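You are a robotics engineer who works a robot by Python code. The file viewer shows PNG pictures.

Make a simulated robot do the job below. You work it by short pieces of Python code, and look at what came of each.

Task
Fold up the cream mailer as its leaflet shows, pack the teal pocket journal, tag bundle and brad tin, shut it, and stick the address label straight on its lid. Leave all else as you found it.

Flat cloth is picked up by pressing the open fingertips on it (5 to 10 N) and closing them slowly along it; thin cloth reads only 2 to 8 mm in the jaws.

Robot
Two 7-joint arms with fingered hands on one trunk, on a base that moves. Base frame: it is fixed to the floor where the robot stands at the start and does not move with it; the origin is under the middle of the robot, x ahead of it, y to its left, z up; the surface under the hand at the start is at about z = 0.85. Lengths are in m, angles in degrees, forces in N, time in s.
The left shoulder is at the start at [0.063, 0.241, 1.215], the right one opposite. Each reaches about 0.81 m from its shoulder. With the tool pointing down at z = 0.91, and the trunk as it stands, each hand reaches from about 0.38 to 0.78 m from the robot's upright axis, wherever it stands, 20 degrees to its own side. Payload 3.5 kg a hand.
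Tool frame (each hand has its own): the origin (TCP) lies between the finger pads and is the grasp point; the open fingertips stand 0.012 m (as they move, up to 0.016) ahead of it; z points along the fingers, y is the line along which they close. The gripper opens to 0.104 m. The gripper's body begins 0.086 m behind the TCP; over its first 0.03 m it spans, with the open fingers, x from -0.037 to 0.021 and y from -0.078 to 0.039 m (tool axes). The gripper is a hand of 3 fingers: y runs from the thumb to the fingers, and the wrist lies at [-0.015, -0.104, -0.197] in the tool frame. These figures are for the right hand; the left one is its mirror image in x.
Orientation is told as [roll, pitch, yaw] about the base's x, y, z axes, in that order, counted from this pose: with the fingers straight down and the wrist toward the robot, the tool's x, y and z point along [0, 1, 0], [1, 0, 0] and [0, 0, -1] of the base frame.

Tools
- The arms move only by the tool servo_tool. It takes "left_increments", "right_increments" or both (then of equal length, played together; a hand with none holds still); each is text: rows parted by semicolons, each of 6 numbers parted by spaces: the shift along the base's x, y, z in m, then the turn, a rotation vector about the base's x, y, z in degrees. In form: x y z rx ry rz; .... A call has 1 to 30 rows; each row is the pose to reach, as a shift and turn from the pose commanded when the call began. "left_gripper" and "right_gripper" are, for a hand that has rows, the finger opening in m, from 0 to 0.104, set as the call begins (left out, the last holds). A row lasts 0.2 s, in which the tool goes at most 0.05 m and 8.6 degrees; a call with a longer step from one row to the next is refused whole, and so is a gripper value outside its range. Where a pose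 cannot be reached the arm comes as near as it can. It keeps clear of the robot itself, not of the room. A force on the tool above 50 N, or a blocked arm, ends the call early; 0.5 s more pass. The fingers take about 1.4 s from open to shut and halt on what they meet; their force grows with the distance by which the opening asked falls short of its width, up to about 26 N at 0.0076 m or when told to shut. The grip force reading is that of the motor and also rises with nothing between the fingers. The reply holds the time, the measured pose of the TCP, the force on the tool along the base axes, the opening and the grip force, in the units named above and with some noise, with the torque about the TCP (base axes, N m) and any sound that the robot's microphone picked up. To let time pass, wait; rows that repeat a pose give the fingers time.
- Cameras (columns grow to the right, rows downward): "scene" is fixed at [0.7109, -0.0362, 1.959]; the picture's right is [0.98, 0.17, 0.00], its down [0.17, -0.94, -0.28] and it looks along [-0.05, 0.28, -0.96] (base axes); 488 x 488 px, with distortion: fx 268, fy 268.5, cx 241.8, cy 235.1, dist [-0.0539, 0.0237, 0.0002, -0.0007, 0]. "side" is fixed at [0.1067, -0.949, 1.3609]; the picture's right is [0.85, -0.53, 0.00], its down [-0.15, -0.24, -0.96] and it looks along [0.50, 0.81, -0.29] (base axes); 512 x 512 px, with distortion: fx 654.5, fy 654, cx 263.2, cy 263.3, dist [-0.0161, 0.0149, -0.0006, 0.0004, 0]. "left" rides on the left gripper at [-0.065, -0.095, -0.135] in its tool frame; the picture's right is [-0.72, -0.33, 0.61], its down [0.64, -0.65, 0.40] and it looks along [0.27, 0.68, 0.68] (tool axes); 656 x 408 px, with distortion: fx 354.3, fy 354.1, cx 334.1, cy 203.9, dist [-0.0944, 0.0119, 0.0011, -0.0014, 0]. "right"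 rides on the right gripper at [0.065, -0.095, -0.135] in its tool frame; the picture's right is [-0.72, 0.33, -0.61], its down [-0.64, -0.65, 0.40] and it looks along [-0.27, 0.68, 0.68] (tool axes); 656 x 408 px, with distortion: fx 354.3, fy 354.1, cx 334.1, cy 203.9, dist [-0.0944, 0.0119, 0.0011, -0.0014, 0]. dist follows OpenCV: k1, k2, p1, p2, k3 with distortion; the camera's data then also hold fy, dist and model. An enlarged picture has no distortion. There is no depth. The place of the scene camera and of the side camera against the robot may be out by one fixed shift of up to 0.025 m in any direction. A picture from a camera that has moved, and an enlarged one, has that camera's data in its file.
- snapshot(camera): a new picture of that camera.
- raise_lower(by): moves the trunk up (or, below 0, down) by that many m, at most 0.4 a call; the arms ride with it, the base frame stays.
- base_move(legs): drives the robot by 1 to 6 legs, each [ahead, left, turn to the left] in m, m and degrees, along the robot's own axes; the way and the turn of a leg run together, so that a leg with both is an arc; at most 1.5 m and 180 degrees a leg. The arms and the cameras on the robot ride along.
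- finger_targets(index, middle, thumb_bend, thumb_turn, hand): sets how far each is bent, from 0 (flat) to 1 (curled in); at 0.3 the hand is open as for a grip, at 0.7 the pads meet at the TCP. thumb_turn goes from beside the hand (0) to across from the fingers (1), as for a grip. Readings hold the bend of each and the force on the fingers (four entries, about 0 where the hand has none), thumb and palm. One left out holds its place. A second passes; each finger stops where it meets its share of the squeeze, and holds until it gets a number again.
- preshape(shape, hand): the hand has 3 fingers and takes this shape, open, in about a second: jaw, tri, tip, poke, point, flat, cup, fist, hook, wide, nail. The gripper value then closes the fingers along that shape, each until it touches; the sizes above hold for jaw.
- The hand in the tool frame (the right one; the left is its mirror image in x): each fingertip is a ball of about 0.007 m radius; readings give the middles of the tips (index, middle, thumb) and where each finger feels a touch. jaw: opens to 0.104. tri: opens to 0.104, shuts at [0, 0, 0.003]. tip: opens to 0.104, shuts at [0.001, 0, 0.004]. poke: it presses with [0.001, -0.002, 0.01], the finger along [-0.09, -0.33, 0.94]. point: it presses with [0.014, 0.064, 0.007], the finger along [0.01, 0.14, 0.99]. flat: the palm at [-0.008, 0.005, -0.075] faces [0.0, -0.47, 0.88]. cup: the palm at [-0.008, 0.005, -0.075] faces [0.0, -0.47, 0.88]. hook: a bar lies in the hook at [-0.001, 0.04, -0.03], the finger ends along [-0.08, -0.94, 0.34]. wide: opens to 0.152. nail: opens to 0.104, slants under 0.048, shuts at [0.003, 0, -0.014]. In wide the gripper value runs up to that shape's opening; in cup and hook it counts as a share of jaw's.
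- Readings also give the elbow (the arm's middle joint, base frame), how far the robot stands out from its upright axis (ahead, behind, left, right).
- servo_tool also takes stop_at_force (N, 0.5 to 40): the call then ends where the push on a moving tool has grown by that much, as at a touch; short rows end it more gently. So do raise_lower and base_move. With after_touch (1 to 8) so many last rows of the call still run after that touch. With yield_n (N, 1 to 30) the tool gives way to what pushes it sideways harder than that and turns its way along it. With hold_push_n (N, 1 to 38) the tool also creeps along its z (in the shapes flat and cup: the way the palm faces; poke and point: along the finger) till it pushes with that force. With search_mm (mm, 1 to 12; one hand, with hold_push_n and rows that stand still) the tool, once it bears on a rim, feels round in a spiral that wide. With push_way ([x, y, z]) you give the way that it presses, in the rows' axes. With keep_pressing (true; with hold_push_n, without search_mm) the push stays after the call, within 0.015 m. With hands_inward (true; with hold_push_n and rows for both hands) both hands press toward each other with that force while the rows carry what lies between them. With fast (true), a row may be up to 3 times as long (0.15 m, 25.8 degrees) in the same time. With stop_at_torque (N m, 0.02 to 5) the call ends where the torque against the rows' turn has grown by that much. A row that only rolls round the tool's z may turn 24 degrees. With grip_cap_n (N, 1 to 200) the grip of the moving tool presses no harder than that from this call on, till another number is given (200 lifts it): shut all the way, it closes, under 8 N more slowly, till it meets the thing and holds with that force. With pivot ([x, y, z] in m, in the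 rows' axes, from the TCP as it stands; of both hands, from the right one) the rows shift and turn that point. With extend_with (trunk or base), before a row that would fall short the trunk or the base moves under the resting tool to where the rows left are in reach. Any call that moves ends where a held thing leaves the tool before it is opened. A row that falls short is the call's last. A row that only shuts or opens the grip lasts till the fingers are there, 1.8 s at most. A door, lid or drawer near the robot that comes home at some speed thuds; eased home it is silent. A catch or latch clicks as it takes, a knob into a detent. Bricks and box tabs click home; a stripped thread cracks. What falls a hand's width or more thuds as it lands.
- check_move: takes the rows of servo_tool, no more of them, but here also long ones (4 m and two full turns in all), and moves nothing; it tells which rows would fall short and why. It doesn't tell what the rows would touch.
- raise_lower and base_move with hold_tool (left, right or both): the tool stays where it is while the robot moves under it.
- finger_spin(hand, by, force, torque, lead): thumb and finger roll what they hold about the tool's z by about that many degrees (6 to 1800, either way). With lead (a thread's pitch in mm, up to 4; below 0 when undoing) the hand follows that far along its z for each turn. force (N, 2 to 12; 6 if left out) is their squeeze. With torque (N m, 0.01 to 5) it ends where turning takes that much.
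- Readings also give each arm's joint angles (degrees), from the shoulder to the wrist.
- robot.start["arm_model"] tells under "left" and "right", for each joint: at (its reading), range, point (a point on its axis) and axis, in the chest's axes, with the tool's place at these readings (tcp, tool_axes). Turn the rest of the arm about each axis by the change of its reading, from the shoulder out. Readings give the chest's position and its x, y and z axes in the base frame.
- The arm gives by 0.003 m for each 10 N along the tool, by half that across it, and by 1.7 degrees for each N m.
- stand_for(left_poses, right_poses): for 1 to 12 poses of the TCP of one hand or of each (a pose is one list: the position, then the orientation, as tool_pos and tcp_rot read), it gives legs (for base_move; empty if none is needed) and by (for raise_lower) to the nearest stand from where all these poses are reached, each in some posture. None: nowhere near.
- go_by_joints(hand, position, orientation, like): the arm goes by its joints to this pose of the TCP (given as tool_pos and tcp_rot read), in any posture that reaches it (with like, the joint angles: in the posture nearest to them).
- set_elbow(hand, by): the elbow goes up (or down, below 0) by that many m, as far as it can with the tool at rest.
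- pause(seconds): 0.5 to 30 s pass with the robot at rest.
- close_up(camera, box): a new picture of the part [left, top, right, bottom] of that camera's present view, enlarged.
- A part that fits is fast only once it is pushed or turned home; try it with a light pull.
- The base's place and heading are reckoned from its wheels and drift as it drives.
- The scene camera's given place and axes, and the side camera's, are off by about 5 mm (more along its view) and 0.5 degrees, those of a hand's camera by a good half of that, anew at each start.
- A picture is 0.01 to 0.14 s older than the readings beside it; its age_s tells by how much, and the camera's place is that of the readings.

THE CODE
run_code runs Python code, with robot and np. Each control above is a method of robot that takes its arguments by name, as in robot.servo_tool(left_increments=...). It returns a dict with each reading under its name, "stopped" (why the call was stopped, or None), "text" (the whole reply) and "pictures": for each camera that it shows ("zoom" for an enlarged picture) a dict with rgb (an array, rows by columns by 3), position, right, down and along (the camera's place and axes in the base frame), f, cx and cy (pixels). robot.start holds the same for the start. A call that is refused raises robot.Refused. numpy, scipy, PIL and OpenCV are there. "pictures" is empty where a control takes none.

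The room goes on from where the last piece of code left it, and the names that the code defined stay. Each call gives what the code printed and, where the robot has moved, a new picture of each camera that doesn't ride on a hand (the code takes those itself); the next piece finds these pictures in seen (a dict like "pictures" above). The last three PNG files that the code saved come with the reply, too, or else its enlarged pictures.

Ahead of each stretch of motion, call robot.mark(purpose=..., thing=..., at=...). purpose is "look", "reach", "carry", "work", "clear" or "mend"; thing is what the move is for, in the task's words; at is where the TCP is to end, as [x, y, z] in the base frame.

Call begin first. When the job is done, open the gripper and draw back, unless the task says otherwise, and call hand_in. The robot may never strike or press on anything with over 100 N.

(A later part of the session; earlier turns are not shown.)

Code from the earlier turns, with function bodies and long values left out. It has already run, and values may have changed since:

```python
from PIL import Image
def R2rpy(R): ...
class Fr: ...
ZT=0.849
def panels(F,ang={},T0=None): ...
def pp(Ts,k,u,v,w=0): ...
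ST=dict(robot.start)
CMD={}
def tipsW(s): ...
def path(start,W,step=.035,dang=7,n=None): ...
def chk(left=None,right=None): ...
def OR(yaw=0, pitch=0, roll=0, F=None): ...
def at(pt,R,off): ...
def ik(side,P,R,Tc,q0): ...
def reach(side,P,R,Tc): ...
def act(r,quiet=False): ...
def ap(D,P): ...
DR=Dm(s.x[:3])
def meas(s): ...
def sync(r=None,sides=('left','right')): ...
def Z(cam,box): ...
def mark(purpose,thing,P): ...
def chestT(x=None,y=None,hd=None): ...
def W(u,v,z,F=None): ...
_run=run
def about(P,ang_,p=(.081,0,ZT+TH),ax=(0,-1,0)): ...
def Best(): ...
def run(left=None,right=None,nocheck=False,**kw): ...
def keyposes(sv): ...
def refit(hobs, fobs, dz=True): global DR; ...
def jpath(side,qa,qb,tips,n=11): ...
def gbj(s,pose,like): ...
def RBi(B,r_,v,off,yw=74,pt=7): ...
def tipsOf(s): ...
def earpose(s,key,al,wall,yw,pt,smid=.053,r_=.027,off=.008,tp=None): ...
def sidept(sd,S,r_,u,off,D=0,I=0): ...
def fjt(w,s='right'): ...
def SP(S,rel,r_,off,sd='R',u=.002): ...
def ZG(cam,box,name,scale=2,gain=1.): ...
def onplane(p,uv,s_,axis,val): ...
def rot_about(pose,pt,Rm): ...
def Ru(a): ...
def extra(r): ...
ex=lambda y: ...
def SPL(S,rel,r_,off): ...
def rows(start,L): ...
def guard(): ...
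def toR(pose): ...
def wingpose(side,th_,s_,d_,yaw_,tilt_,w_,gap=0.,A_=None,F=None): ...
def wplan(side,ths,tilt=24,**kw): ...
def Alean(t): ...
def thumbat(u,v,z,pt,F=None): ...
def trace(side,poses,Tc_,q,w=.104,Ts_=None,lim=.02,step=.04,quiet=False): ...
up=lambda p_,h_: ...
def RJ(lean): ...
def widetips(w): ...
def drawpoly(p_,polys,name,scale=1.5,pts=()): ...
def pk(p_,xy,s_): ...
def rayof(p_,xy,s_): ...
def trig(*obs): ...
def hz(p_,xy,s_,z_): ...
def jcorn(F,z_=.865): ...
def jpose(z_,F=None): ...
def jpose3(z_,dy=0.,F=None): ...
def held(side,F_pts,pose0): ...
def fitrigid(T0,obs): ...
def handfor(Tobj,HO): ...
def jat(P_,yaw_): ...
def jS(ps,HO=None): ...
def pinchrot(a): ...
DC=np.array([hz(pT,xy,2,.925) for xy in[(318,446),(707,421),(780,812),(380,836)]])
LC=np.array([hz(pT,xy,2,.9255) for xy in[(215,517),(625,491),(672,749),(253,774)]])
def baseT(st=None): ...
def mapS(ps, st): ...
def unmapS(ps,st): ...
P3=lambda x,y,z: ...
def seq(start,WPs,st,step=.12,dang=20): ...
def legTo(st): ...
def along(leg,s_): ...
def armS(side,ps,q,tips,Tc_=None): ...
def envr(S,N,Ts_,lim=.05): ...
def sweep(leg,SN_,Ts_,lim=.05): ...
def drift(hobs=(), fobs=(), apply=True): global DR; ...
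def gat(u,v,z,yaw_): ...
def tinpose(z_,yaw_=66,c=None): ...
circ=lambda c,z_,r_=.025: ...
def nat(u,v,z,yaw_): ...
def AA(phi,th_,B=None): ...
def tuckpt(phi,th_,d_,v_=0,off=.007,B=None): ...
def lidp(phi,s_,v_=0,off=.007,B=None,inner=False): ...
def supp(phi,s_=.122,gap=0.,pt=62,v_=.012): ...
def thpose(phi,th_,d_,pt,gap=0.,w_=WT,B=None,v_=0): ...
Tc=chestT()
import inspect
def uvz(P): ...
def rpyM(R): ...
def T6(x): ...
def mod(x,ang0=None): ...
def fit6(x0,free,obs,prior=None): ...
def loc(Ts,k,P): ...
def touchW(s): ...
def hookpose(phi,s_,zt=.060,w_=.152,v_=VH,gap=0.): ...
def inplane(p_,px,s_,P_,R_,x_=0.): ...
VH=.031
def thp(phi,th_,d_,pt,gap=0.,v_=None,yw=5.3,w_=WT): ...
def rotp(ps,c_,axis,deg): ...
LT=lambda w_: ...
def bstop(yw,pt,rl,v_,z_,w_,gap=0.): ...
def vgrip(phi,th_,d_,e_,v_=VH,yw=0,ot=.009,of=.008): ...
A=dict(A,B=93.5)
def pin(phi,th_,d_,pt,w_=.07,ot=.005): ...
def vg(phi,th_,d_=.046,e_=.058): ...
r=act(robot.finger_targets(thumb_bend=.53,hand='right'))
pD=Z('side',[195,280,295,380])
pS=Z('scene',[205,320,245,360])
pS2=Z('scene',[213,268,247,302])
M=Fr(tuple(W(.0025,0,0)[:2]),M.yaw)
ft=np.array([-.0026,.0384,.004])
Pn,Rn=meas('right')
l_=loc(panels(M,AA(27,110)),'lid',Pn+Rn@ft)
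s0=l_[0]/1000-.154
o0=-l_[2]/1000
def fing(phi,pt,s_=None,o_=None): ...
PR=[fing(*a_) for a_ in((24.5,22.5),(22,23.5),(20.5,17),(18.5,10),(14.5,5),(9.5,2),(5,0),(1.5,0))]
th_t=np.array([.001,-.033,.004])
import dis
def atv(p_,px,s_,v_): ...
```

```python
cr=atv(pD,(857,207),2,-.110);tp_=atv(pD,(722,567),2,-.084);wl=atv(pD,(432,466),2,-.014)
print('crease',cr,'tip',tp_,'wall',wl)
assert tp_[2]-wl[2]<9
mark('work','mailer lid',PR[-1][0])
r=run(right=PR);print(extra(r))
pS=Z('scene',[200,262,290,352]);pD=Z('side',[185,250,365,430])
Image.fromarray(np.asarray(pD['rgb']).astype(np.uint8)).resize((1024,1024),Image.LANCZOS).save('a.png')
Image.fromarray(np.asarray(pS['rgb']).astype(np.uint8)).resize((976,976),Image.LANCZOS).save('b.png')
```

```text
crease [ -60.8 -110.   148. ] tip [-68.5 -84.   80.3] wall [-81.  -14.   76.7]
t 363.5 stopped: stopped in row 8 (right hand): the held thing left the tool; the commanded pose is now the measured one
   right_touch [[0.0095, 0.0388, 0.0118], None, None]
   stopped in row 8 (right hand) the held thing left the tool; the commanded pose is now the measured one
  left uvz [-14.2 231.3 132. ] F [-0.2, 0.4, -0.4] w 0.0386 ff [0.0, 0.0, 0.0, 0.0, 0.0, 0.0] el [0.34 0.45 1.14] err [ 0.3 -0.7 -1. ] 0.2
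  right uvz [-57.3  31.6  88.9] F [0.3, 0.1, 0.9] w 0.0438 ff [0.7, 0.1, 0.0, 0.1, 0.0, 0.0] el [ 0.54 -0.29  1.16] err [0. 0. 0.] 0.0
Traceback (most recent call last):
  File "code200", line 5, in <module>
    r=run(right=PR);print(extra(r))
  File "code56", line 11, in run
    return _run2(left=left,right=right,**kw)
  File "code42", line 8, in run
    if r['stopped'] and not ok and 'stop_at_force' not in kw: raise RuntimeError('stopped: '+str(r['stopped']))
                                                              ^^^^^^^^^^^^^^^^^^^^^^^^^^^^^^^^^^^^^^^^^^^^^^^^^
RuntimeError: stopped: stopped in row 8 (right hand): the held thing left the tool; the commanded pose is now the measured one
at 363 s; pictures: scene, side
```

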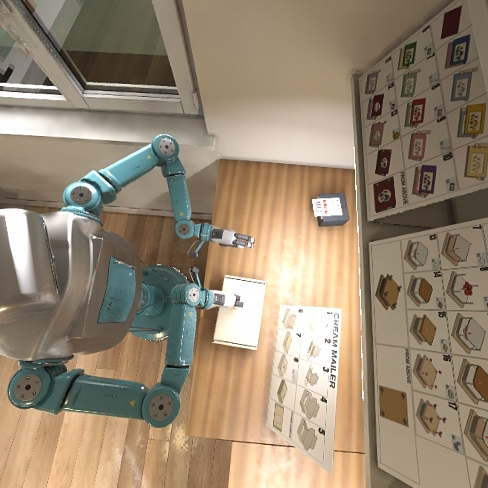

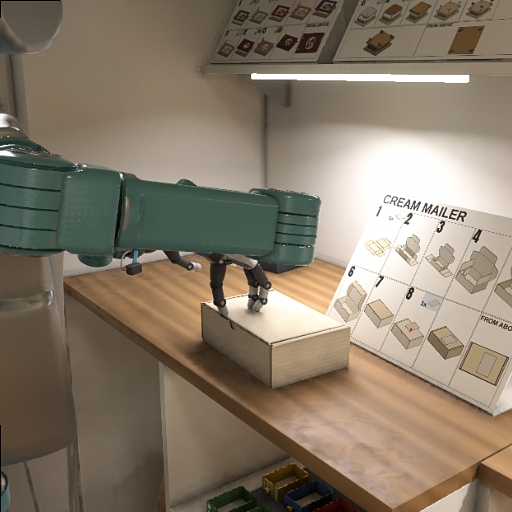

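```python
print(ST['right_fingertips'],ST['right_bend'],[uvz(t) for t in tipsW('right')])
pS=Z('scene',[200,262,290,352]);pD=Z('side',[185,250,365,430])
Image.fromarray(np.asarray(pD['rgb']).astype(np.uint8)).resize((1024,1024),Image.LANCZOS).save('a.png')
Image.fromarray(np.asarray(pS['rgb']).astype(np.uint8)).resize((976,976),Image.LANCZOS).save('b.png')
pr=robot.snapshot(camera='right')['pictures']['right'];Image.fromarray(np.asarray(pr['rgb']).astype(np.uint8)).resize((1312,816),Image.LANCZOS).save('c.png')
```

```text
[[0.0059, 0.0366, 0.0037], [-0.0117, 0.0378, 0.0042], [0.002, -0.0214, 0.0039]] [0.47, 0.47, 0.6, 1.0] [array([-20.7,  37.6,  85.1]), array([-19.5,  20. ,  84.7]), array([-78.7,  33.5,  85. ])]
at 363 s; pictures: a.png, b.png, c.png
```

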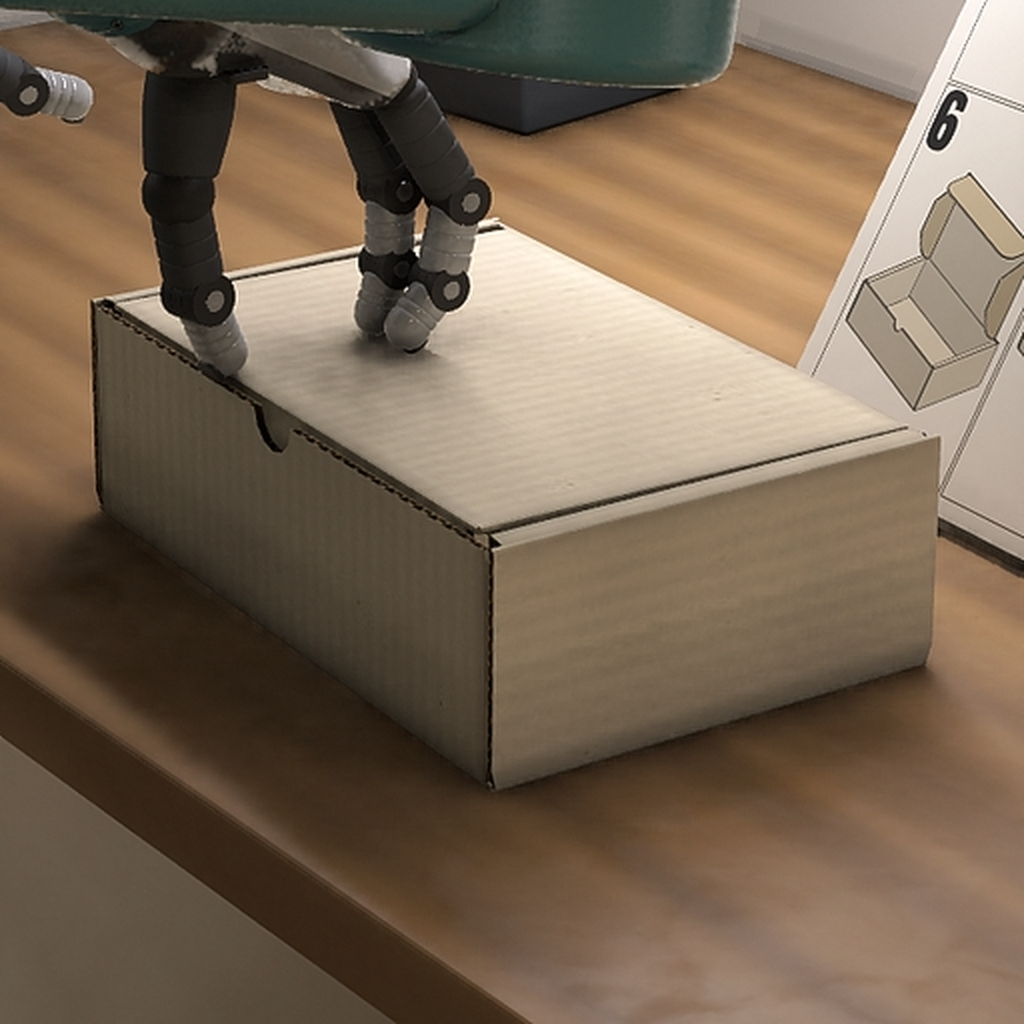

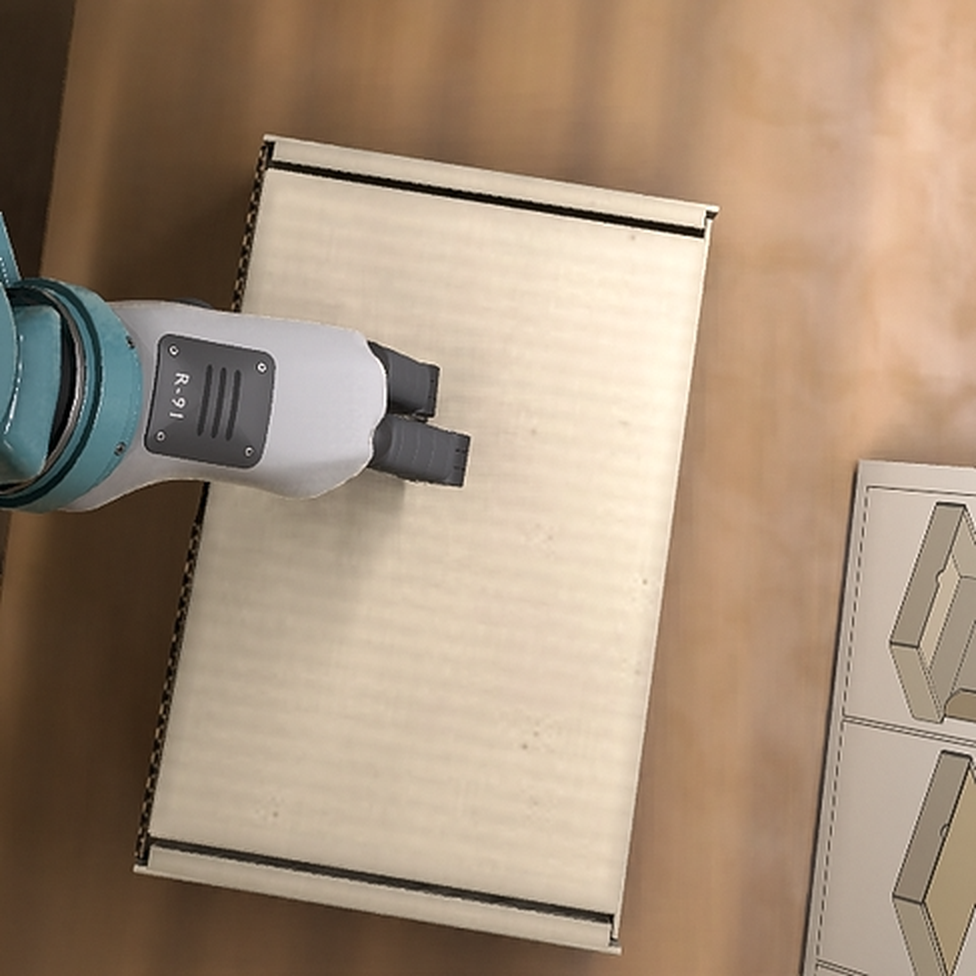

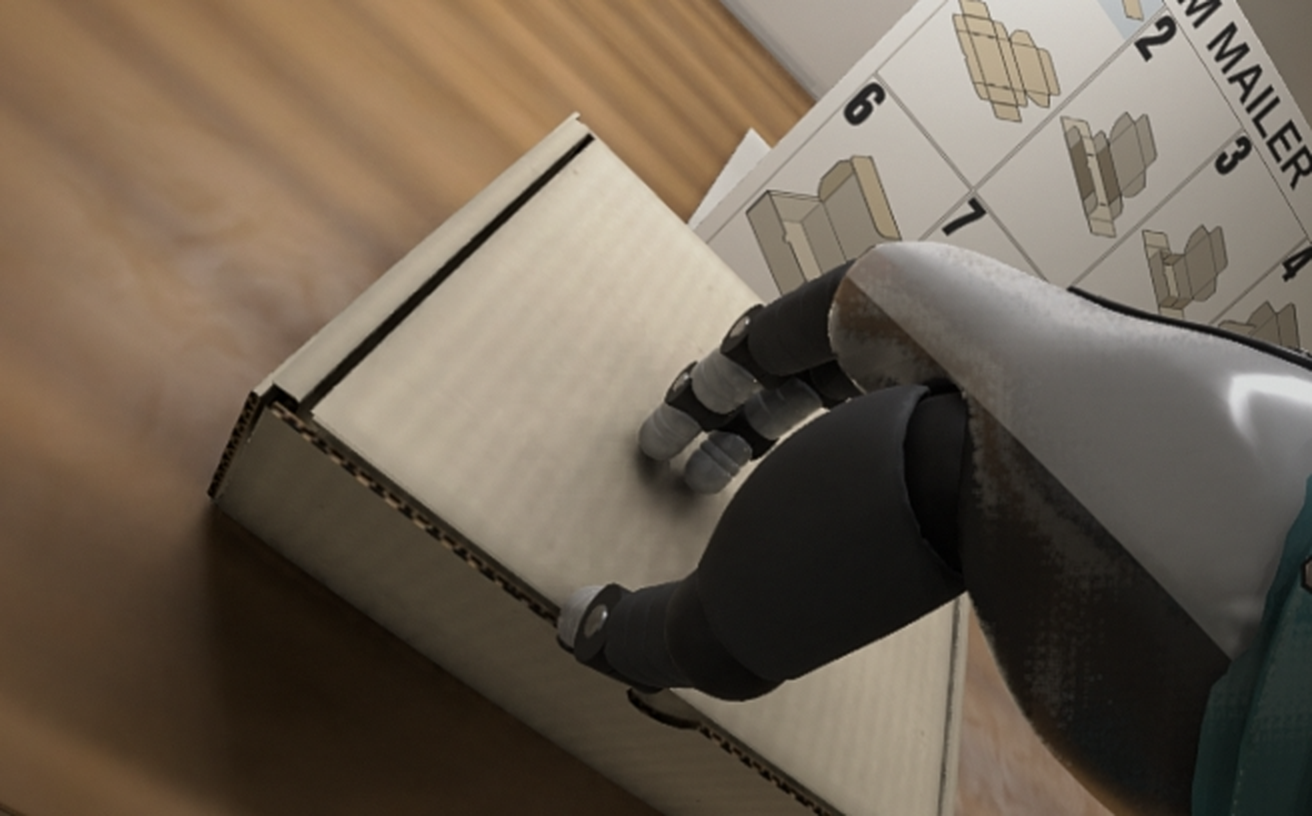

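```python
eu=W(1,0,0)-W(0,0,0);ev=W(0,1,0)-W(0,0,0)
c0=CMD['right'];c1=(c0[0]+eu*.007-ev*.002,c0[1]);c2=(c0[0]+eu*.014-ev*.004,c0[1])
r=run(right=[c1,c2],quiet=True)
r=run(right=[CMD['right']]*8,hold_push_n=9);print(extra(r))
print([uvz(t) for t in tipsW('right')])
pD=Z('side',[185,250,365,430])
Image.fromarray(np.asarray(pD['rgb']).astype(np.uint8)).resize((1024,1024),Image.LANCZOS).save('a.png')
pr=robot.snapshot(camera='right')['pictures']['right'];Image.fromarray(np.asarray(pr['rgb']).astype(np.uint8)).resize((1312,816),Image.LANCZOS).save('c.png')
```

```text
t 366.0 stopped: None
   left_mean force [0.14, 0.21, -0.07]
   right_mean force [-1.23, -0.71, 6.08]
   right_touch [[0.0096, 0.0371, 0.0111], [-0.008, 0.0367, 0.012], [0.0063, -0.0251, 0.013]]
  left uvz [-14.  231.  133.3] F [1.3, -0.8, 0.2] w 0.0386 ff [0.0, 0.0, 0.0, 0.0, 0.0, 0.0] el [0.34 0.45 1.14] err [ 0.5 -1.   0.3] 0.2
  right uvz [-40.7  28.7  84. ] F [-1.3, -1.1, 8.1] w 0.0418 ff [6.0, 1.2, 0.0, 0.0, 1.7, 0.0] el [ 0.54 -0.29  1.16] err [0. 0. 0.] 0.0
[]
[array([-5.8, 34.6, 81. ]), array([-3.2, 17.5, 81.7]), array([-61.8,  31. ,  79.8])]
at 366 s; pictures: scene, side, a.png, c.png
```

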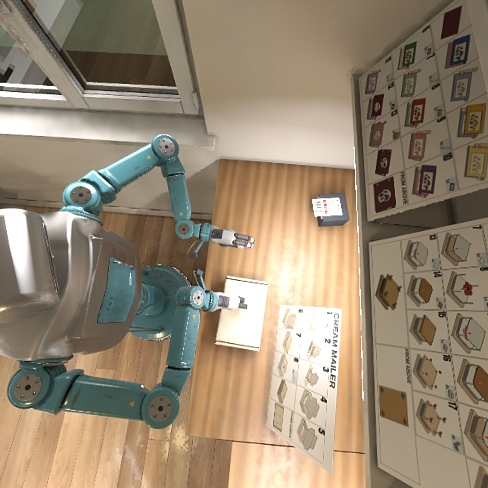

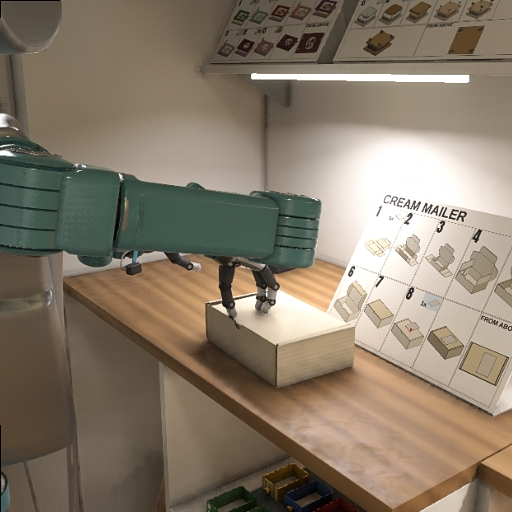

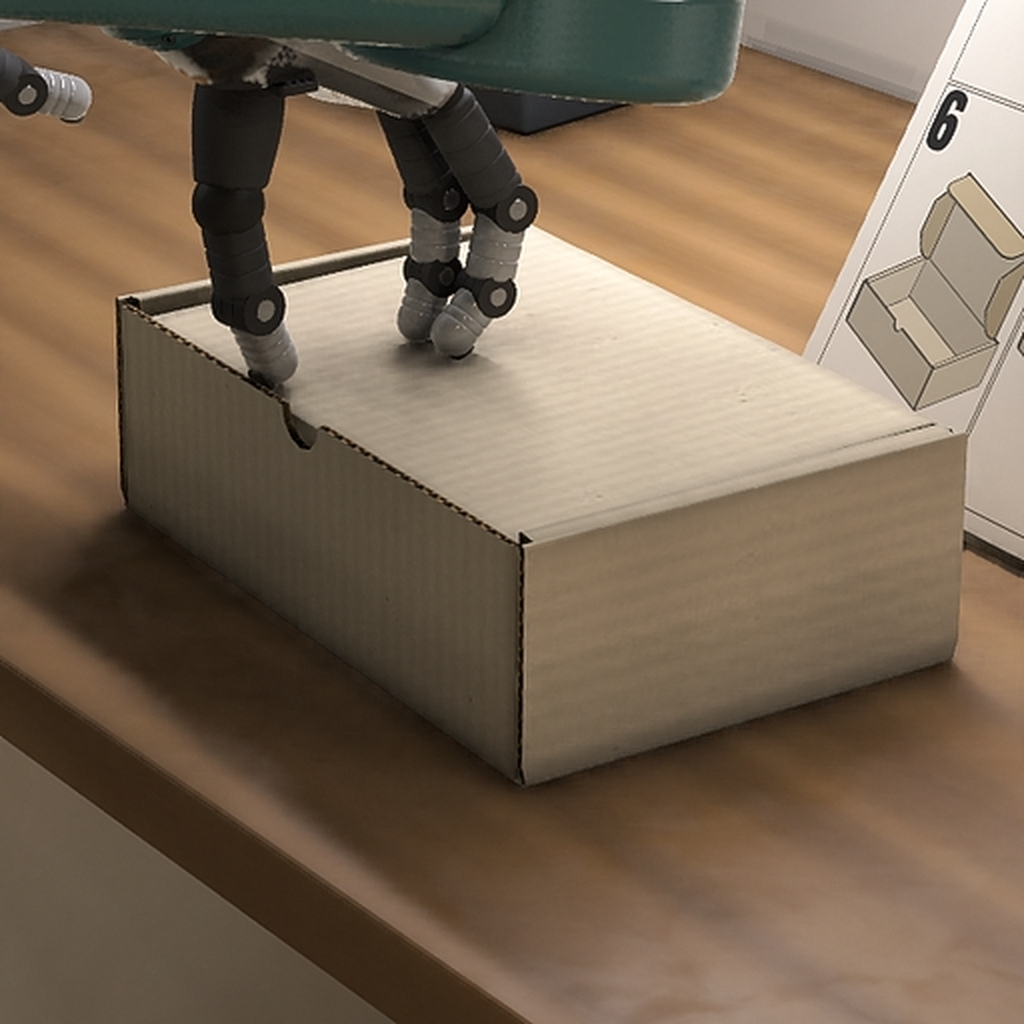

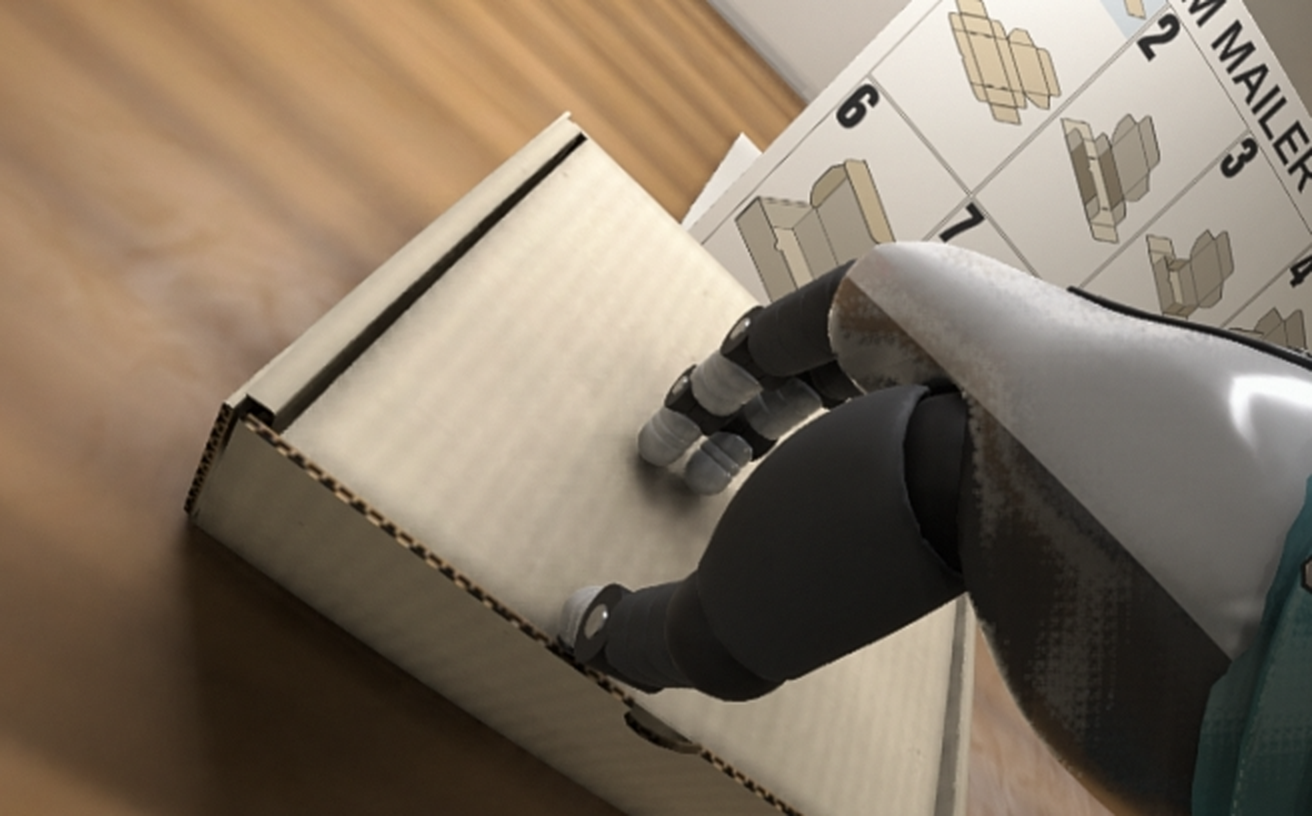

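```python
pLs=Z('scene',[305,185,355,235]);Image.fromarray(np.asarray(pLs['rgb']).astype(np.uint8)).resize((976,976),Image.LANCZOS).save('a.png')
pl=robot.snapshot(camera='left')['pictures']['left'];Image.fromarray(np.asarray(pl['rgb']).astype(np.uint8)).resize((1312,816),Image.LANCZOS).save('b.png')
print(LC,DC)
print(DR.round(4))
```

```text
[[0.9086 0.4702 0.9255]
 [1.0201 0.4981 0.9255]
 [1.0381 0.4236 0.9255]
 [0.9263 0.3963 0.9255]] [[0.9349 0.497  0.925 ]
 [1.0414 0.5238 0.925 ]
 [1.0684 0.4107 0.925 ]
 [0.962  0.3847 0.925 ]]
[[ 1.     -0.0059  0.     -0.0017]
 [ 0.0059  1.      0.      0.0034]
 [ 0.      0.      1.     -0.0015]
 [ 0.      0.      0.      1.    ]]
at 366 s; pictures: a.png, b.png
```

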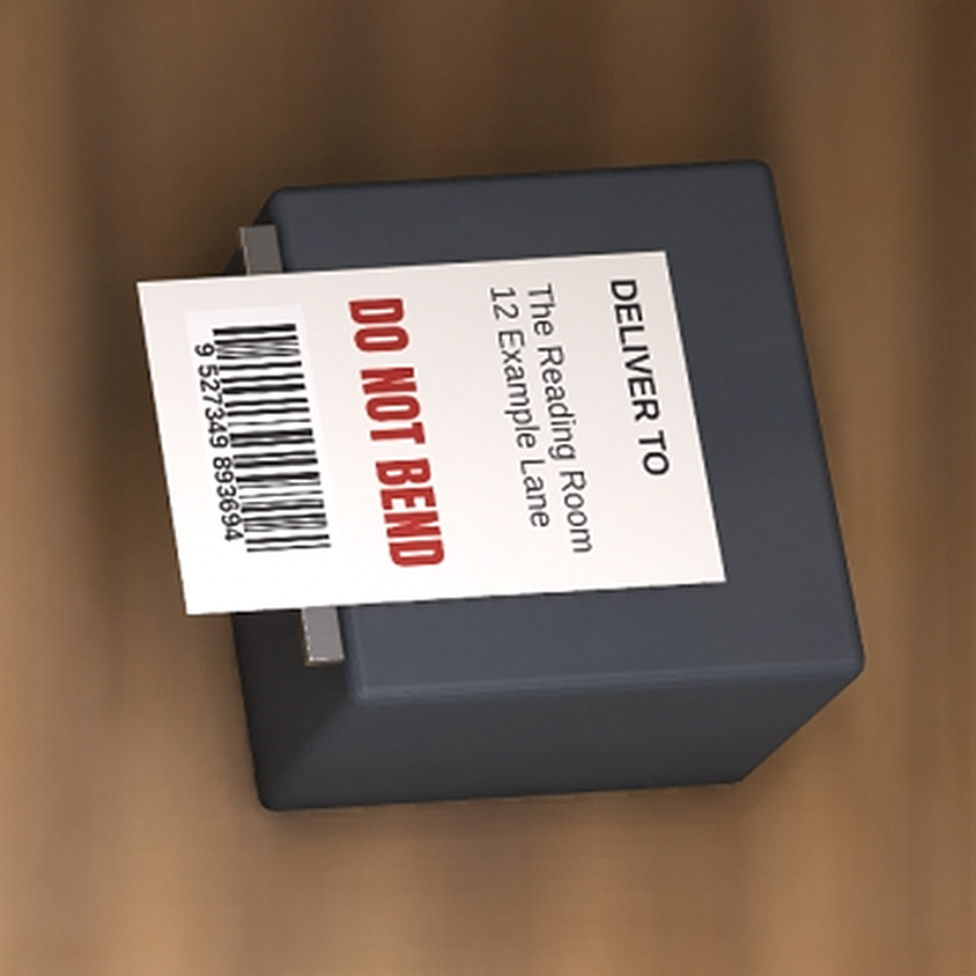

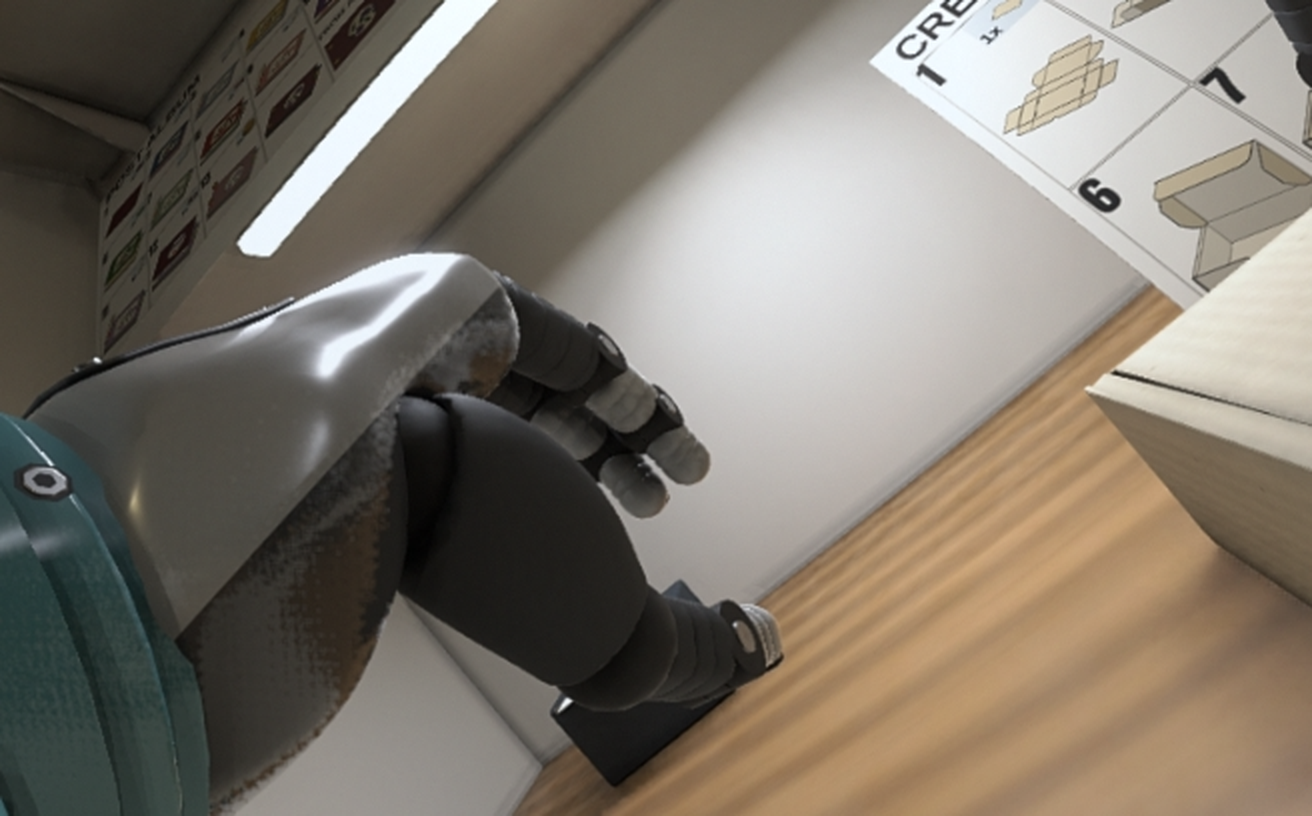

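```python
LCn=np.array([hz(pLs,px,2,.9255) for px in((137,282),(665,251),(725,580),(188,614))]);print(LCn,np.linalg.norm(LCn-np.roll(LCn,1,0),axis=1).round(4))
print('bar',hz(pLs,(240,228),2,.9245),hz(pLs,(308,664),2,.9245))
dl=(LCn[1]-LCn[0]+LCn[2]-LCn[3]);yawL=np.degrees(np.arctan2(dl[1],dl[0]));print(yawL)
FL_=Fr(tuple(((LCn[0]+LCn[3])/2)[:2]),yawL)
pS=Z('scene',[200,262,290,352]);Image.fromarray(np.asarray(pS['rgb']).astype(np.uint8)).resize((976,976),Image.LANCZOS).save('a.png')
pick=(W(.014,0,.0765,FL_),OR(0,60,0,FL_));pre=(W(-.06,0,.085,FL_),OR(0,60,0,FL_))
Mb=Fr(tuple(W(.011,-.002,0)[:2]),M.yaw)
plc=(W(-.043,-.02,.100,Mb),OR(0,64,0,Mb))
print(chk(left=[pre,pick])[:600]);print(chk(left=[plc])[:600])
Di=np.linalg.inv(DR)
topose=lambda q:[float(a) for a in ap(Di,q[0])]+[float(a) for a in R2rpy(Di[:3,:3]@q[1])]
print(robot.stand_for(left_poses=[topose(pick)]))
print(robot.stand_for(left_poses=[topose(pick),topose(plc)]))
```

```text
[[0.9084 0.4705 0.9255]
 [1.0199 0.4978 0.9255]
 [1.0377 0.424  0.9255]
 [0.9265 0.3964 0.9255]] [0.0763 0.1148 0.0759 0.1146]
bar [0.9293 0.4875 0.9245] [0.9528 0.3901 0.9245]
13.848428854079458
left hand would fall short: row 2 (row 2: joint 7 at its end (1 is at the shoulder); short by 0.048 m and 0.0 degrees; the last pose is in reach with the trunk moved by -0.15 m; with extend_with the robot looks for a place from which the rows are in reach)
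left fingertips at the last pose, as now bent (base frame): [[0.954, 0.425, 0.948], [0.95, 0.442, 0.948], [0.925, 0.424, 0.901]]
every row is in reach
left fingertips at the last pose, as now bent (base frame): [[0.68, -0.054, 0.973], [0.68, -0.037, 0.973], [0.655, -0.049, 0.924]]
{'stopped': None, 'text': 'legs: []\nby: -0.3', 'legs': [], 'by': -0.3, 'pictures': {}}
{'stopped': None, 'text': 'legs: [[0.0, 0.0, -15.0]]\nby: -0.2', 'legs': [[0.0, 0.0, -15.0]], 'by': -0.2, 'pictures': {}}
at 366 s; pictures: scene, side, a.png
```

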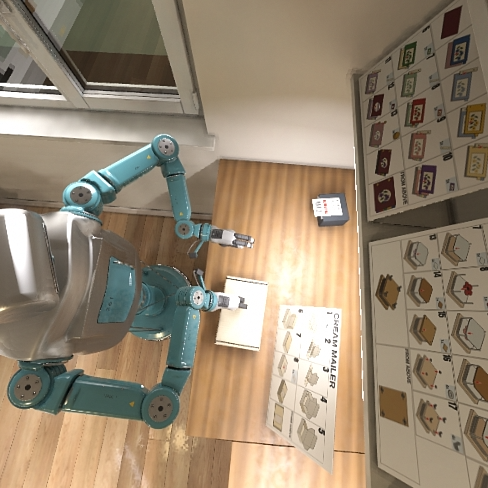

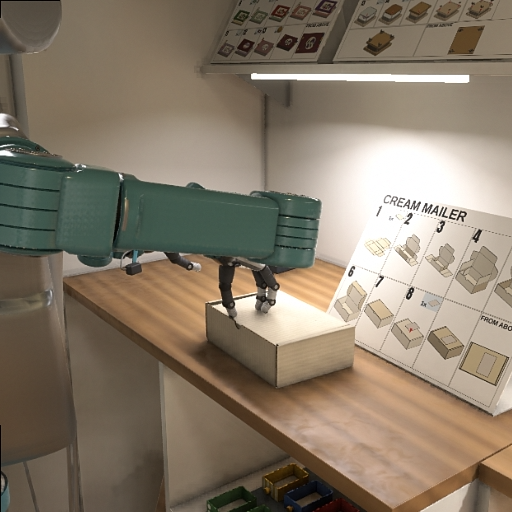

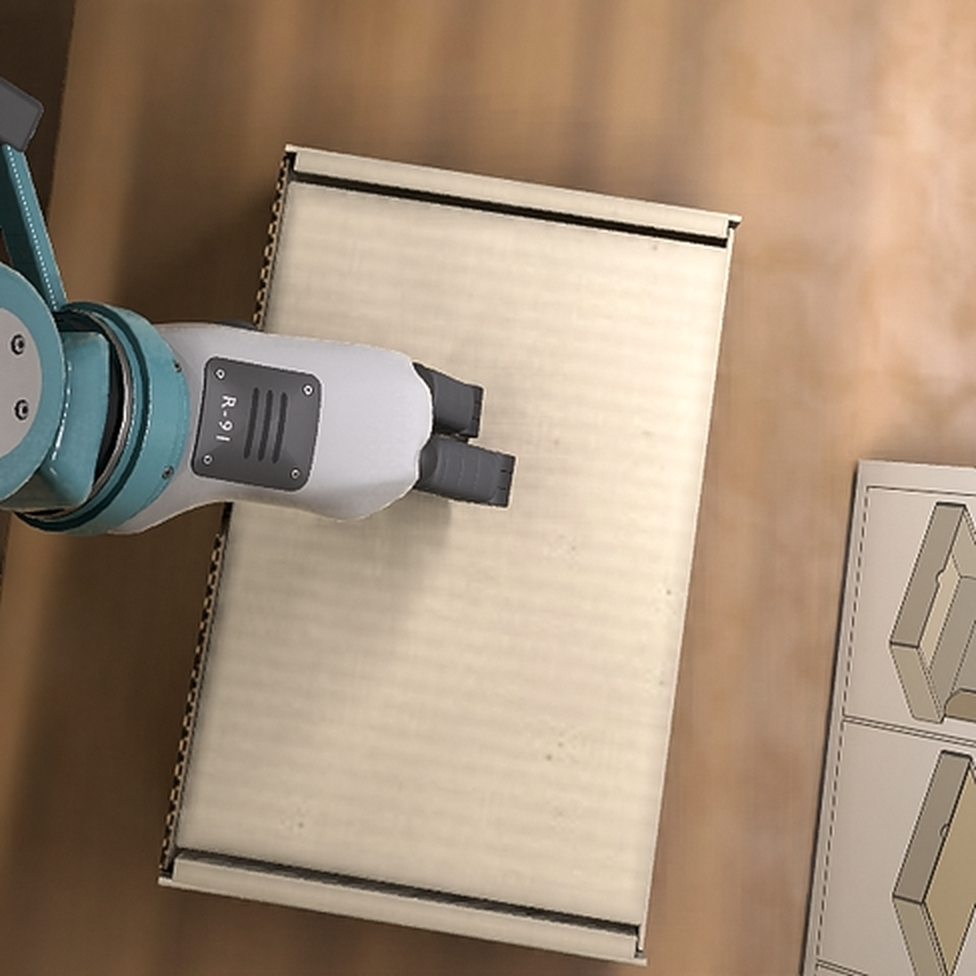

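```python
for pt in(45,50,55,60):
    pk=(W(.014,0,.0765,FL_),OR(0,pt,0,FL_));pr_=(W(-.06,0,.085,FL_),OR(0,pt,0,FL_))
    print(pt,chk(left=[pr_,pk]).split('\n')[0][:260])
Tc=chestT([0.155,-0.044,6]) ;print(Tc.round(3))
am=robot.start['arm_model']['left']
print([ (j['range'] if isinstance(j,dict) else j) for j in (am['joints'] if isinstance(am,dict) and 'joints' in am else am)])
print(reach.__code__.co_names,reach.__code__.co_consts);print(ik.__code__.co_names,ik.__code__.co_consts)
print(robot.start['chest position'],robot.start['chest axes'],robot.start['trunk travel left (down, up)'])
```

```text
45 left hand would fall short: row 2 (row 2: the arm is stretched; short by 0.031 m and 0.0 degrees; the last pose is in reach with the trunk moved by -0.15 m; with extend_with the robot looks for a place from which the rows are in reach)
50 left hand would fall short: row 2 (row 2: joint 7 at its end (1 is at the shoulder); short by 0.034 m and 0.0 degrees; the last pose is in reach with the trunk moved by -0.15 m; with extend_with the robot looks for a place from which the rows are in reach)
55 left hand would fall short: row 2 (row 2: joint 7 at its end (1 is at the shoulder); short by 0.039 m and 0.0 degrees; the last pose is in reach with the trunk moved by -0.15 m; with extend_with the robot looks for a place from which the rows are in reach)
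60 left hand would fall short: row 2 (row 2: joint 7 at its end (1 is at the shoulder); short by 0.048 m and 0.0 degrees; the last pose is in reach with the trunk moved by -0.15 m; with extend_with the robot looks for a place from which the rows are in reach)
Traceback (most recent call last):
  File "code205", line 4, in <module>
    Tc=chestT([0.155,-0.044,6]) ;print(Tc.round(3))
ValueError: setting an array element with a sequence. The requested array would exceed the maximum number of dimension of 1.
at 366 s; pictures: scene, side
```

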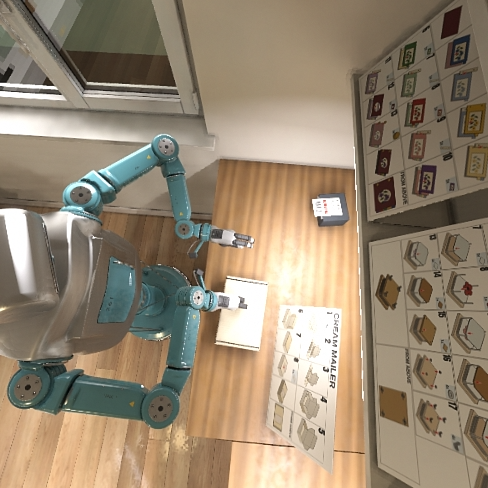

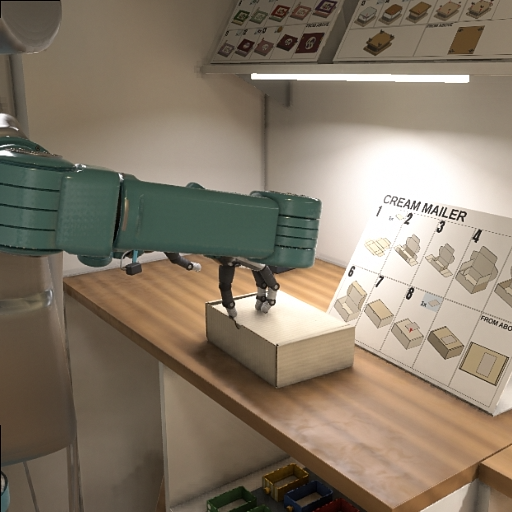

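```python
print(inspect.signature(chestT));Tc=chestT();print(Tc.round(3))
am=robot.start['arm_model']['left']
print(str(am)[:1500])
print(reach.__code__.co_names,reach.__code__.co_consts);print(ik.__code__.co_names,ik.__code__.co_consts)
print(robot.start['chest position'],robot.start['chest axes'],robot.start['trunk travel left (down, up)'])
```

```text
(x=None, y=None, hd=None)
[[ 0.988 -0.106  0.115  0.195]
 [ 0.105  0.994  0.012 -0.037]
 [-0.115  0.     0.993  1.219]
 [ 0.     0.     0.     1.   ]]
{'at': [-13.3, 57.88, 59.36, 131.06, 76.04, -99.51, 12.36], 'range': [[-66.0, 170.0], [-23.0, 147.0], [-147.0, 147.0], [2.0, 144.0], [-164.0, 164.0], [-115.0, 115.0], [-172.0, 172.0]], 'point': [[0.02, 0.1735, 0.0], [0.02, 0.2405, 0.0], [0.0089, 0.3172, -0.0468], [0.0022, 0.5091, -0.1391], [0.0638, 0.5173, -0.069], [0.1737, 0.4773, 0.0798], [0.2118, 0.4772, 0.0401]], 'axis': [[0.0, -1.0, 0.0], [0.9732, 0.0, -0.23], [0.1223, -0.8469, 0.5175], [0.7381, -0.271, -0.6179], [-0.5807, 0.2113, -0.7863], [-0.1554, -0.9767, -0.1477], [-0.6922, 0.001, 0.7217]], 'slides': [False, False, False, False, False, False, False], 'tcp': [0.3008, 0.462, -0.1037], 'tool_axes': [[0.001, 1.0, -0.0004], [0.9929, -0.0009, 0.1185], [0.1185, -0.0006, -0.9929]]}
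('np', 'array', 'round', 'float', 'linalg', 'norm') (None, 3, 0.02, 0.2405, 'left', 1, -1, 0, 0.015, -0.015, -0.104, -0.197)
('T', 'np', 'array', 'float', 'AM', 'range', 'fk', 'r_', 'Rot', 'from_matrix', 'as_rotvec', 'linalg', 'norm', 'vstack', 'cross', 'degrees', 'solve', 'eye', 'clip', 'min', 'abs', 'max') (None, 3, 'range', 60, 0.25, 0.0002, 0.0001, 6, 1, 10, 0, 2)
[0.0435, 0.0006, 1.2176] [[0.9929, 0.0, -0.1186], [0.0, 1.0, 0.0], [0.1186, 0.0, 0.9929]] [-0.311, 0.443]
at 366 s; pictures: none, as the robot has not moved
```

```python
cs=np.array([hz(pS,px,2,ZT+.0765) for px in((287,145),(742,216),(646,963),(158,883))]);print(cs)
d_=cs[1]-cs[0]+cs[2]-cs[3];d2=cs[0]-cs[3]+cs[1]-cs[2]
yw=(np.degrees(np.arctan2(d_[1],d_[0]))*.16+(np.degrees(np.arctan2(d2[1],d2[0]))-90)*.24)/.4
M=Fr(tuple(cs.mean(0)[:2]),yw);print(cs.mean(0),yw)
A=dict(A,B=93.5,lid=86.5,tuck=90)
PT=57
pre=(W(-.065,0,.088,FL_),OR(0,PT,0,FL_))
wait=(W(.035,-.125,.15),OR(45,12,0))
PR=[up(CMD['right'],.008),up(CMD['right'],.025)]+path(up(CMD['right'],.025),[(W(-.015,-.02,.14),OR(15,4,0)),wait],n=7)
PL=path(CMD['left'],[pre],n=9)
print(chk(left=PL,right=PR)[:100])
mark('reach','address label',pre[0])
r=run(left=PL,right=PR);print(extra(r))
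pD=Z('side',[185,250,365,430])
Image.fromarray(np.asarray(pD['rgb']).astype(np.uint8)).resize((1024,1024),Image.LANCZOS).save('a.png')
pl=Z('left',[200,100,500,400]);drawpoly(pl,[LCn],'b.png',1.5)
print(ST['left_joint angles'])
```

```text
[[ 0.6199  0.1008  0.9255]
 [ 0.781   0.1041  0.9255]
 [ 0.7852 -0.1398  0.9255]
 [ 0.6241 -0.1435  0.9255]]
[ 0.7026 -0.0196  0.9255] 1.0892791063663576
every row is in reach
left fingertips at the last pose, as now bent (base frame): [[0.878, 0.407, 0.
t 366.9 stopped: stopped in row 3 (right hand): the held thing left the tool; the commanded pose is now the measured one
   stopped in row 3 (right hand) the held thing left the tool; the commanded pose is now the measured one
  left uvz [ -2.5 254.9 127.5] F [0.1, 0.5, 0.8] w 0.0386 ff [0.0, 0.0, 0.0, 0.1, 0.0, 0.1] el [0.34 0.45 1.14] err [0. 0. 0.] 0.0
  right uvz [-50.8  30.2  87.8] F [0.4, 0.1, -0.2] w 0.0435 ff [0.1, 0.0, 0.0, 0.0, 0.0, 0.1] el [ 0.54 -0.29  1.16] err [0. 0. 0.] 0.0
Traceback (most recent call last):
  File "code207", line 13, in <module>
    r=run(left=PL,right=PR);print(extra(r))
  File "code56", line 11, in run
    return _run2(left=left,right=right,**kw)
  File "code42", line 8, in run
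    if r['stopped'] and not ok and 'stop_at_force' not in kw: raise RuntimeError('stopped: '+str(r['stopped']))
                                                              ^^^^^^^^^^^^^^^^^^^^^^^^^^^^^^^^^^^^^^^^^^^^^^^^^
RuntimeError: stopped: stopped in row 3 (right hand): the held thing left the tool; the commanded pose is now the measured one
at 367 s; pictures: scene, side
```

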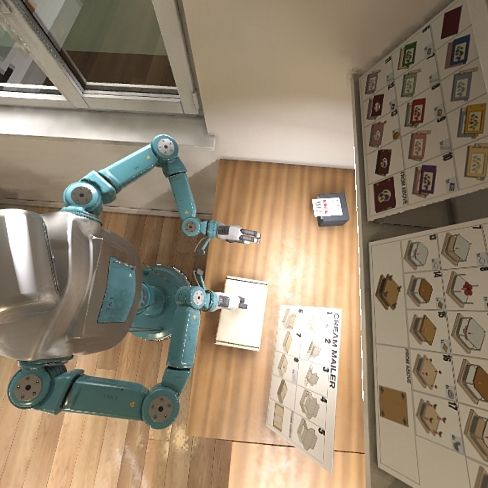

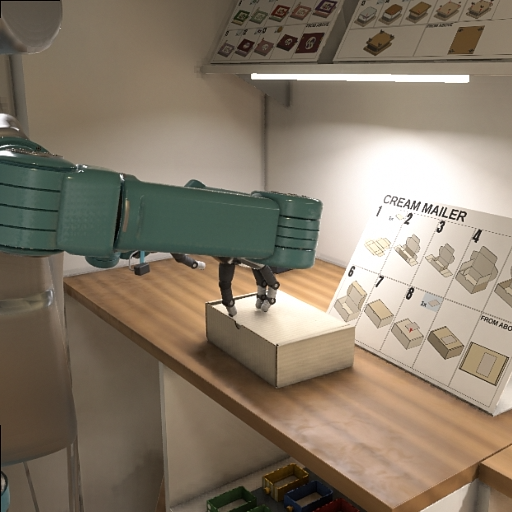

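```python
PR=[up(CMD['right'],.015)]+path(up(CMD['right'],.015),[(W(-.015,-.02,.135),OR(15,4,0)),wait],n=7)
PL=path(CMD['left'],[pre],n=8)
r=run(left=PL,right=PR,rg=.06);print(extra(r))
pD=Z('side',[185,250,365,430])
Image.fromarray(np.asarray(pD['rgb']).astype(np.uint8)).resize((1024,1024),Image.LANCZOS).save('a.png')
pl=Z('left',[200,100,500,400]);drawpoly(pl,[LCn],'b.png',1.5)
print(ST['left_joint angles'])
```

```text
t 369.1 stopped: None
  left uvz [157.1 436.5  86.6] F [0.7, 0.3, -0.1] w 0.0386 ff [0.0, 0.0, 0.1, 0.0, 0.0, 0.1] el [0.4  0.39 1.11] err [-3.   1.9 -1.4] 0.3
  right uvz [  35.9 -124.4  148.2] F [-0.4, 0.4, -0.5] w 0.0592 ff [0.1, 0.0, 0.0, 0.0, 0.1, 0.0] el [ 0.47 -0.47  1.2 ] err [ 0.9  0.6 -1.8] 0.4
[]
[72.1, 39.8, -100.7, 54.6, -53.6, -42.9, 149.3]
at 369 s; pictures: scene, side, a.png, b.png
```

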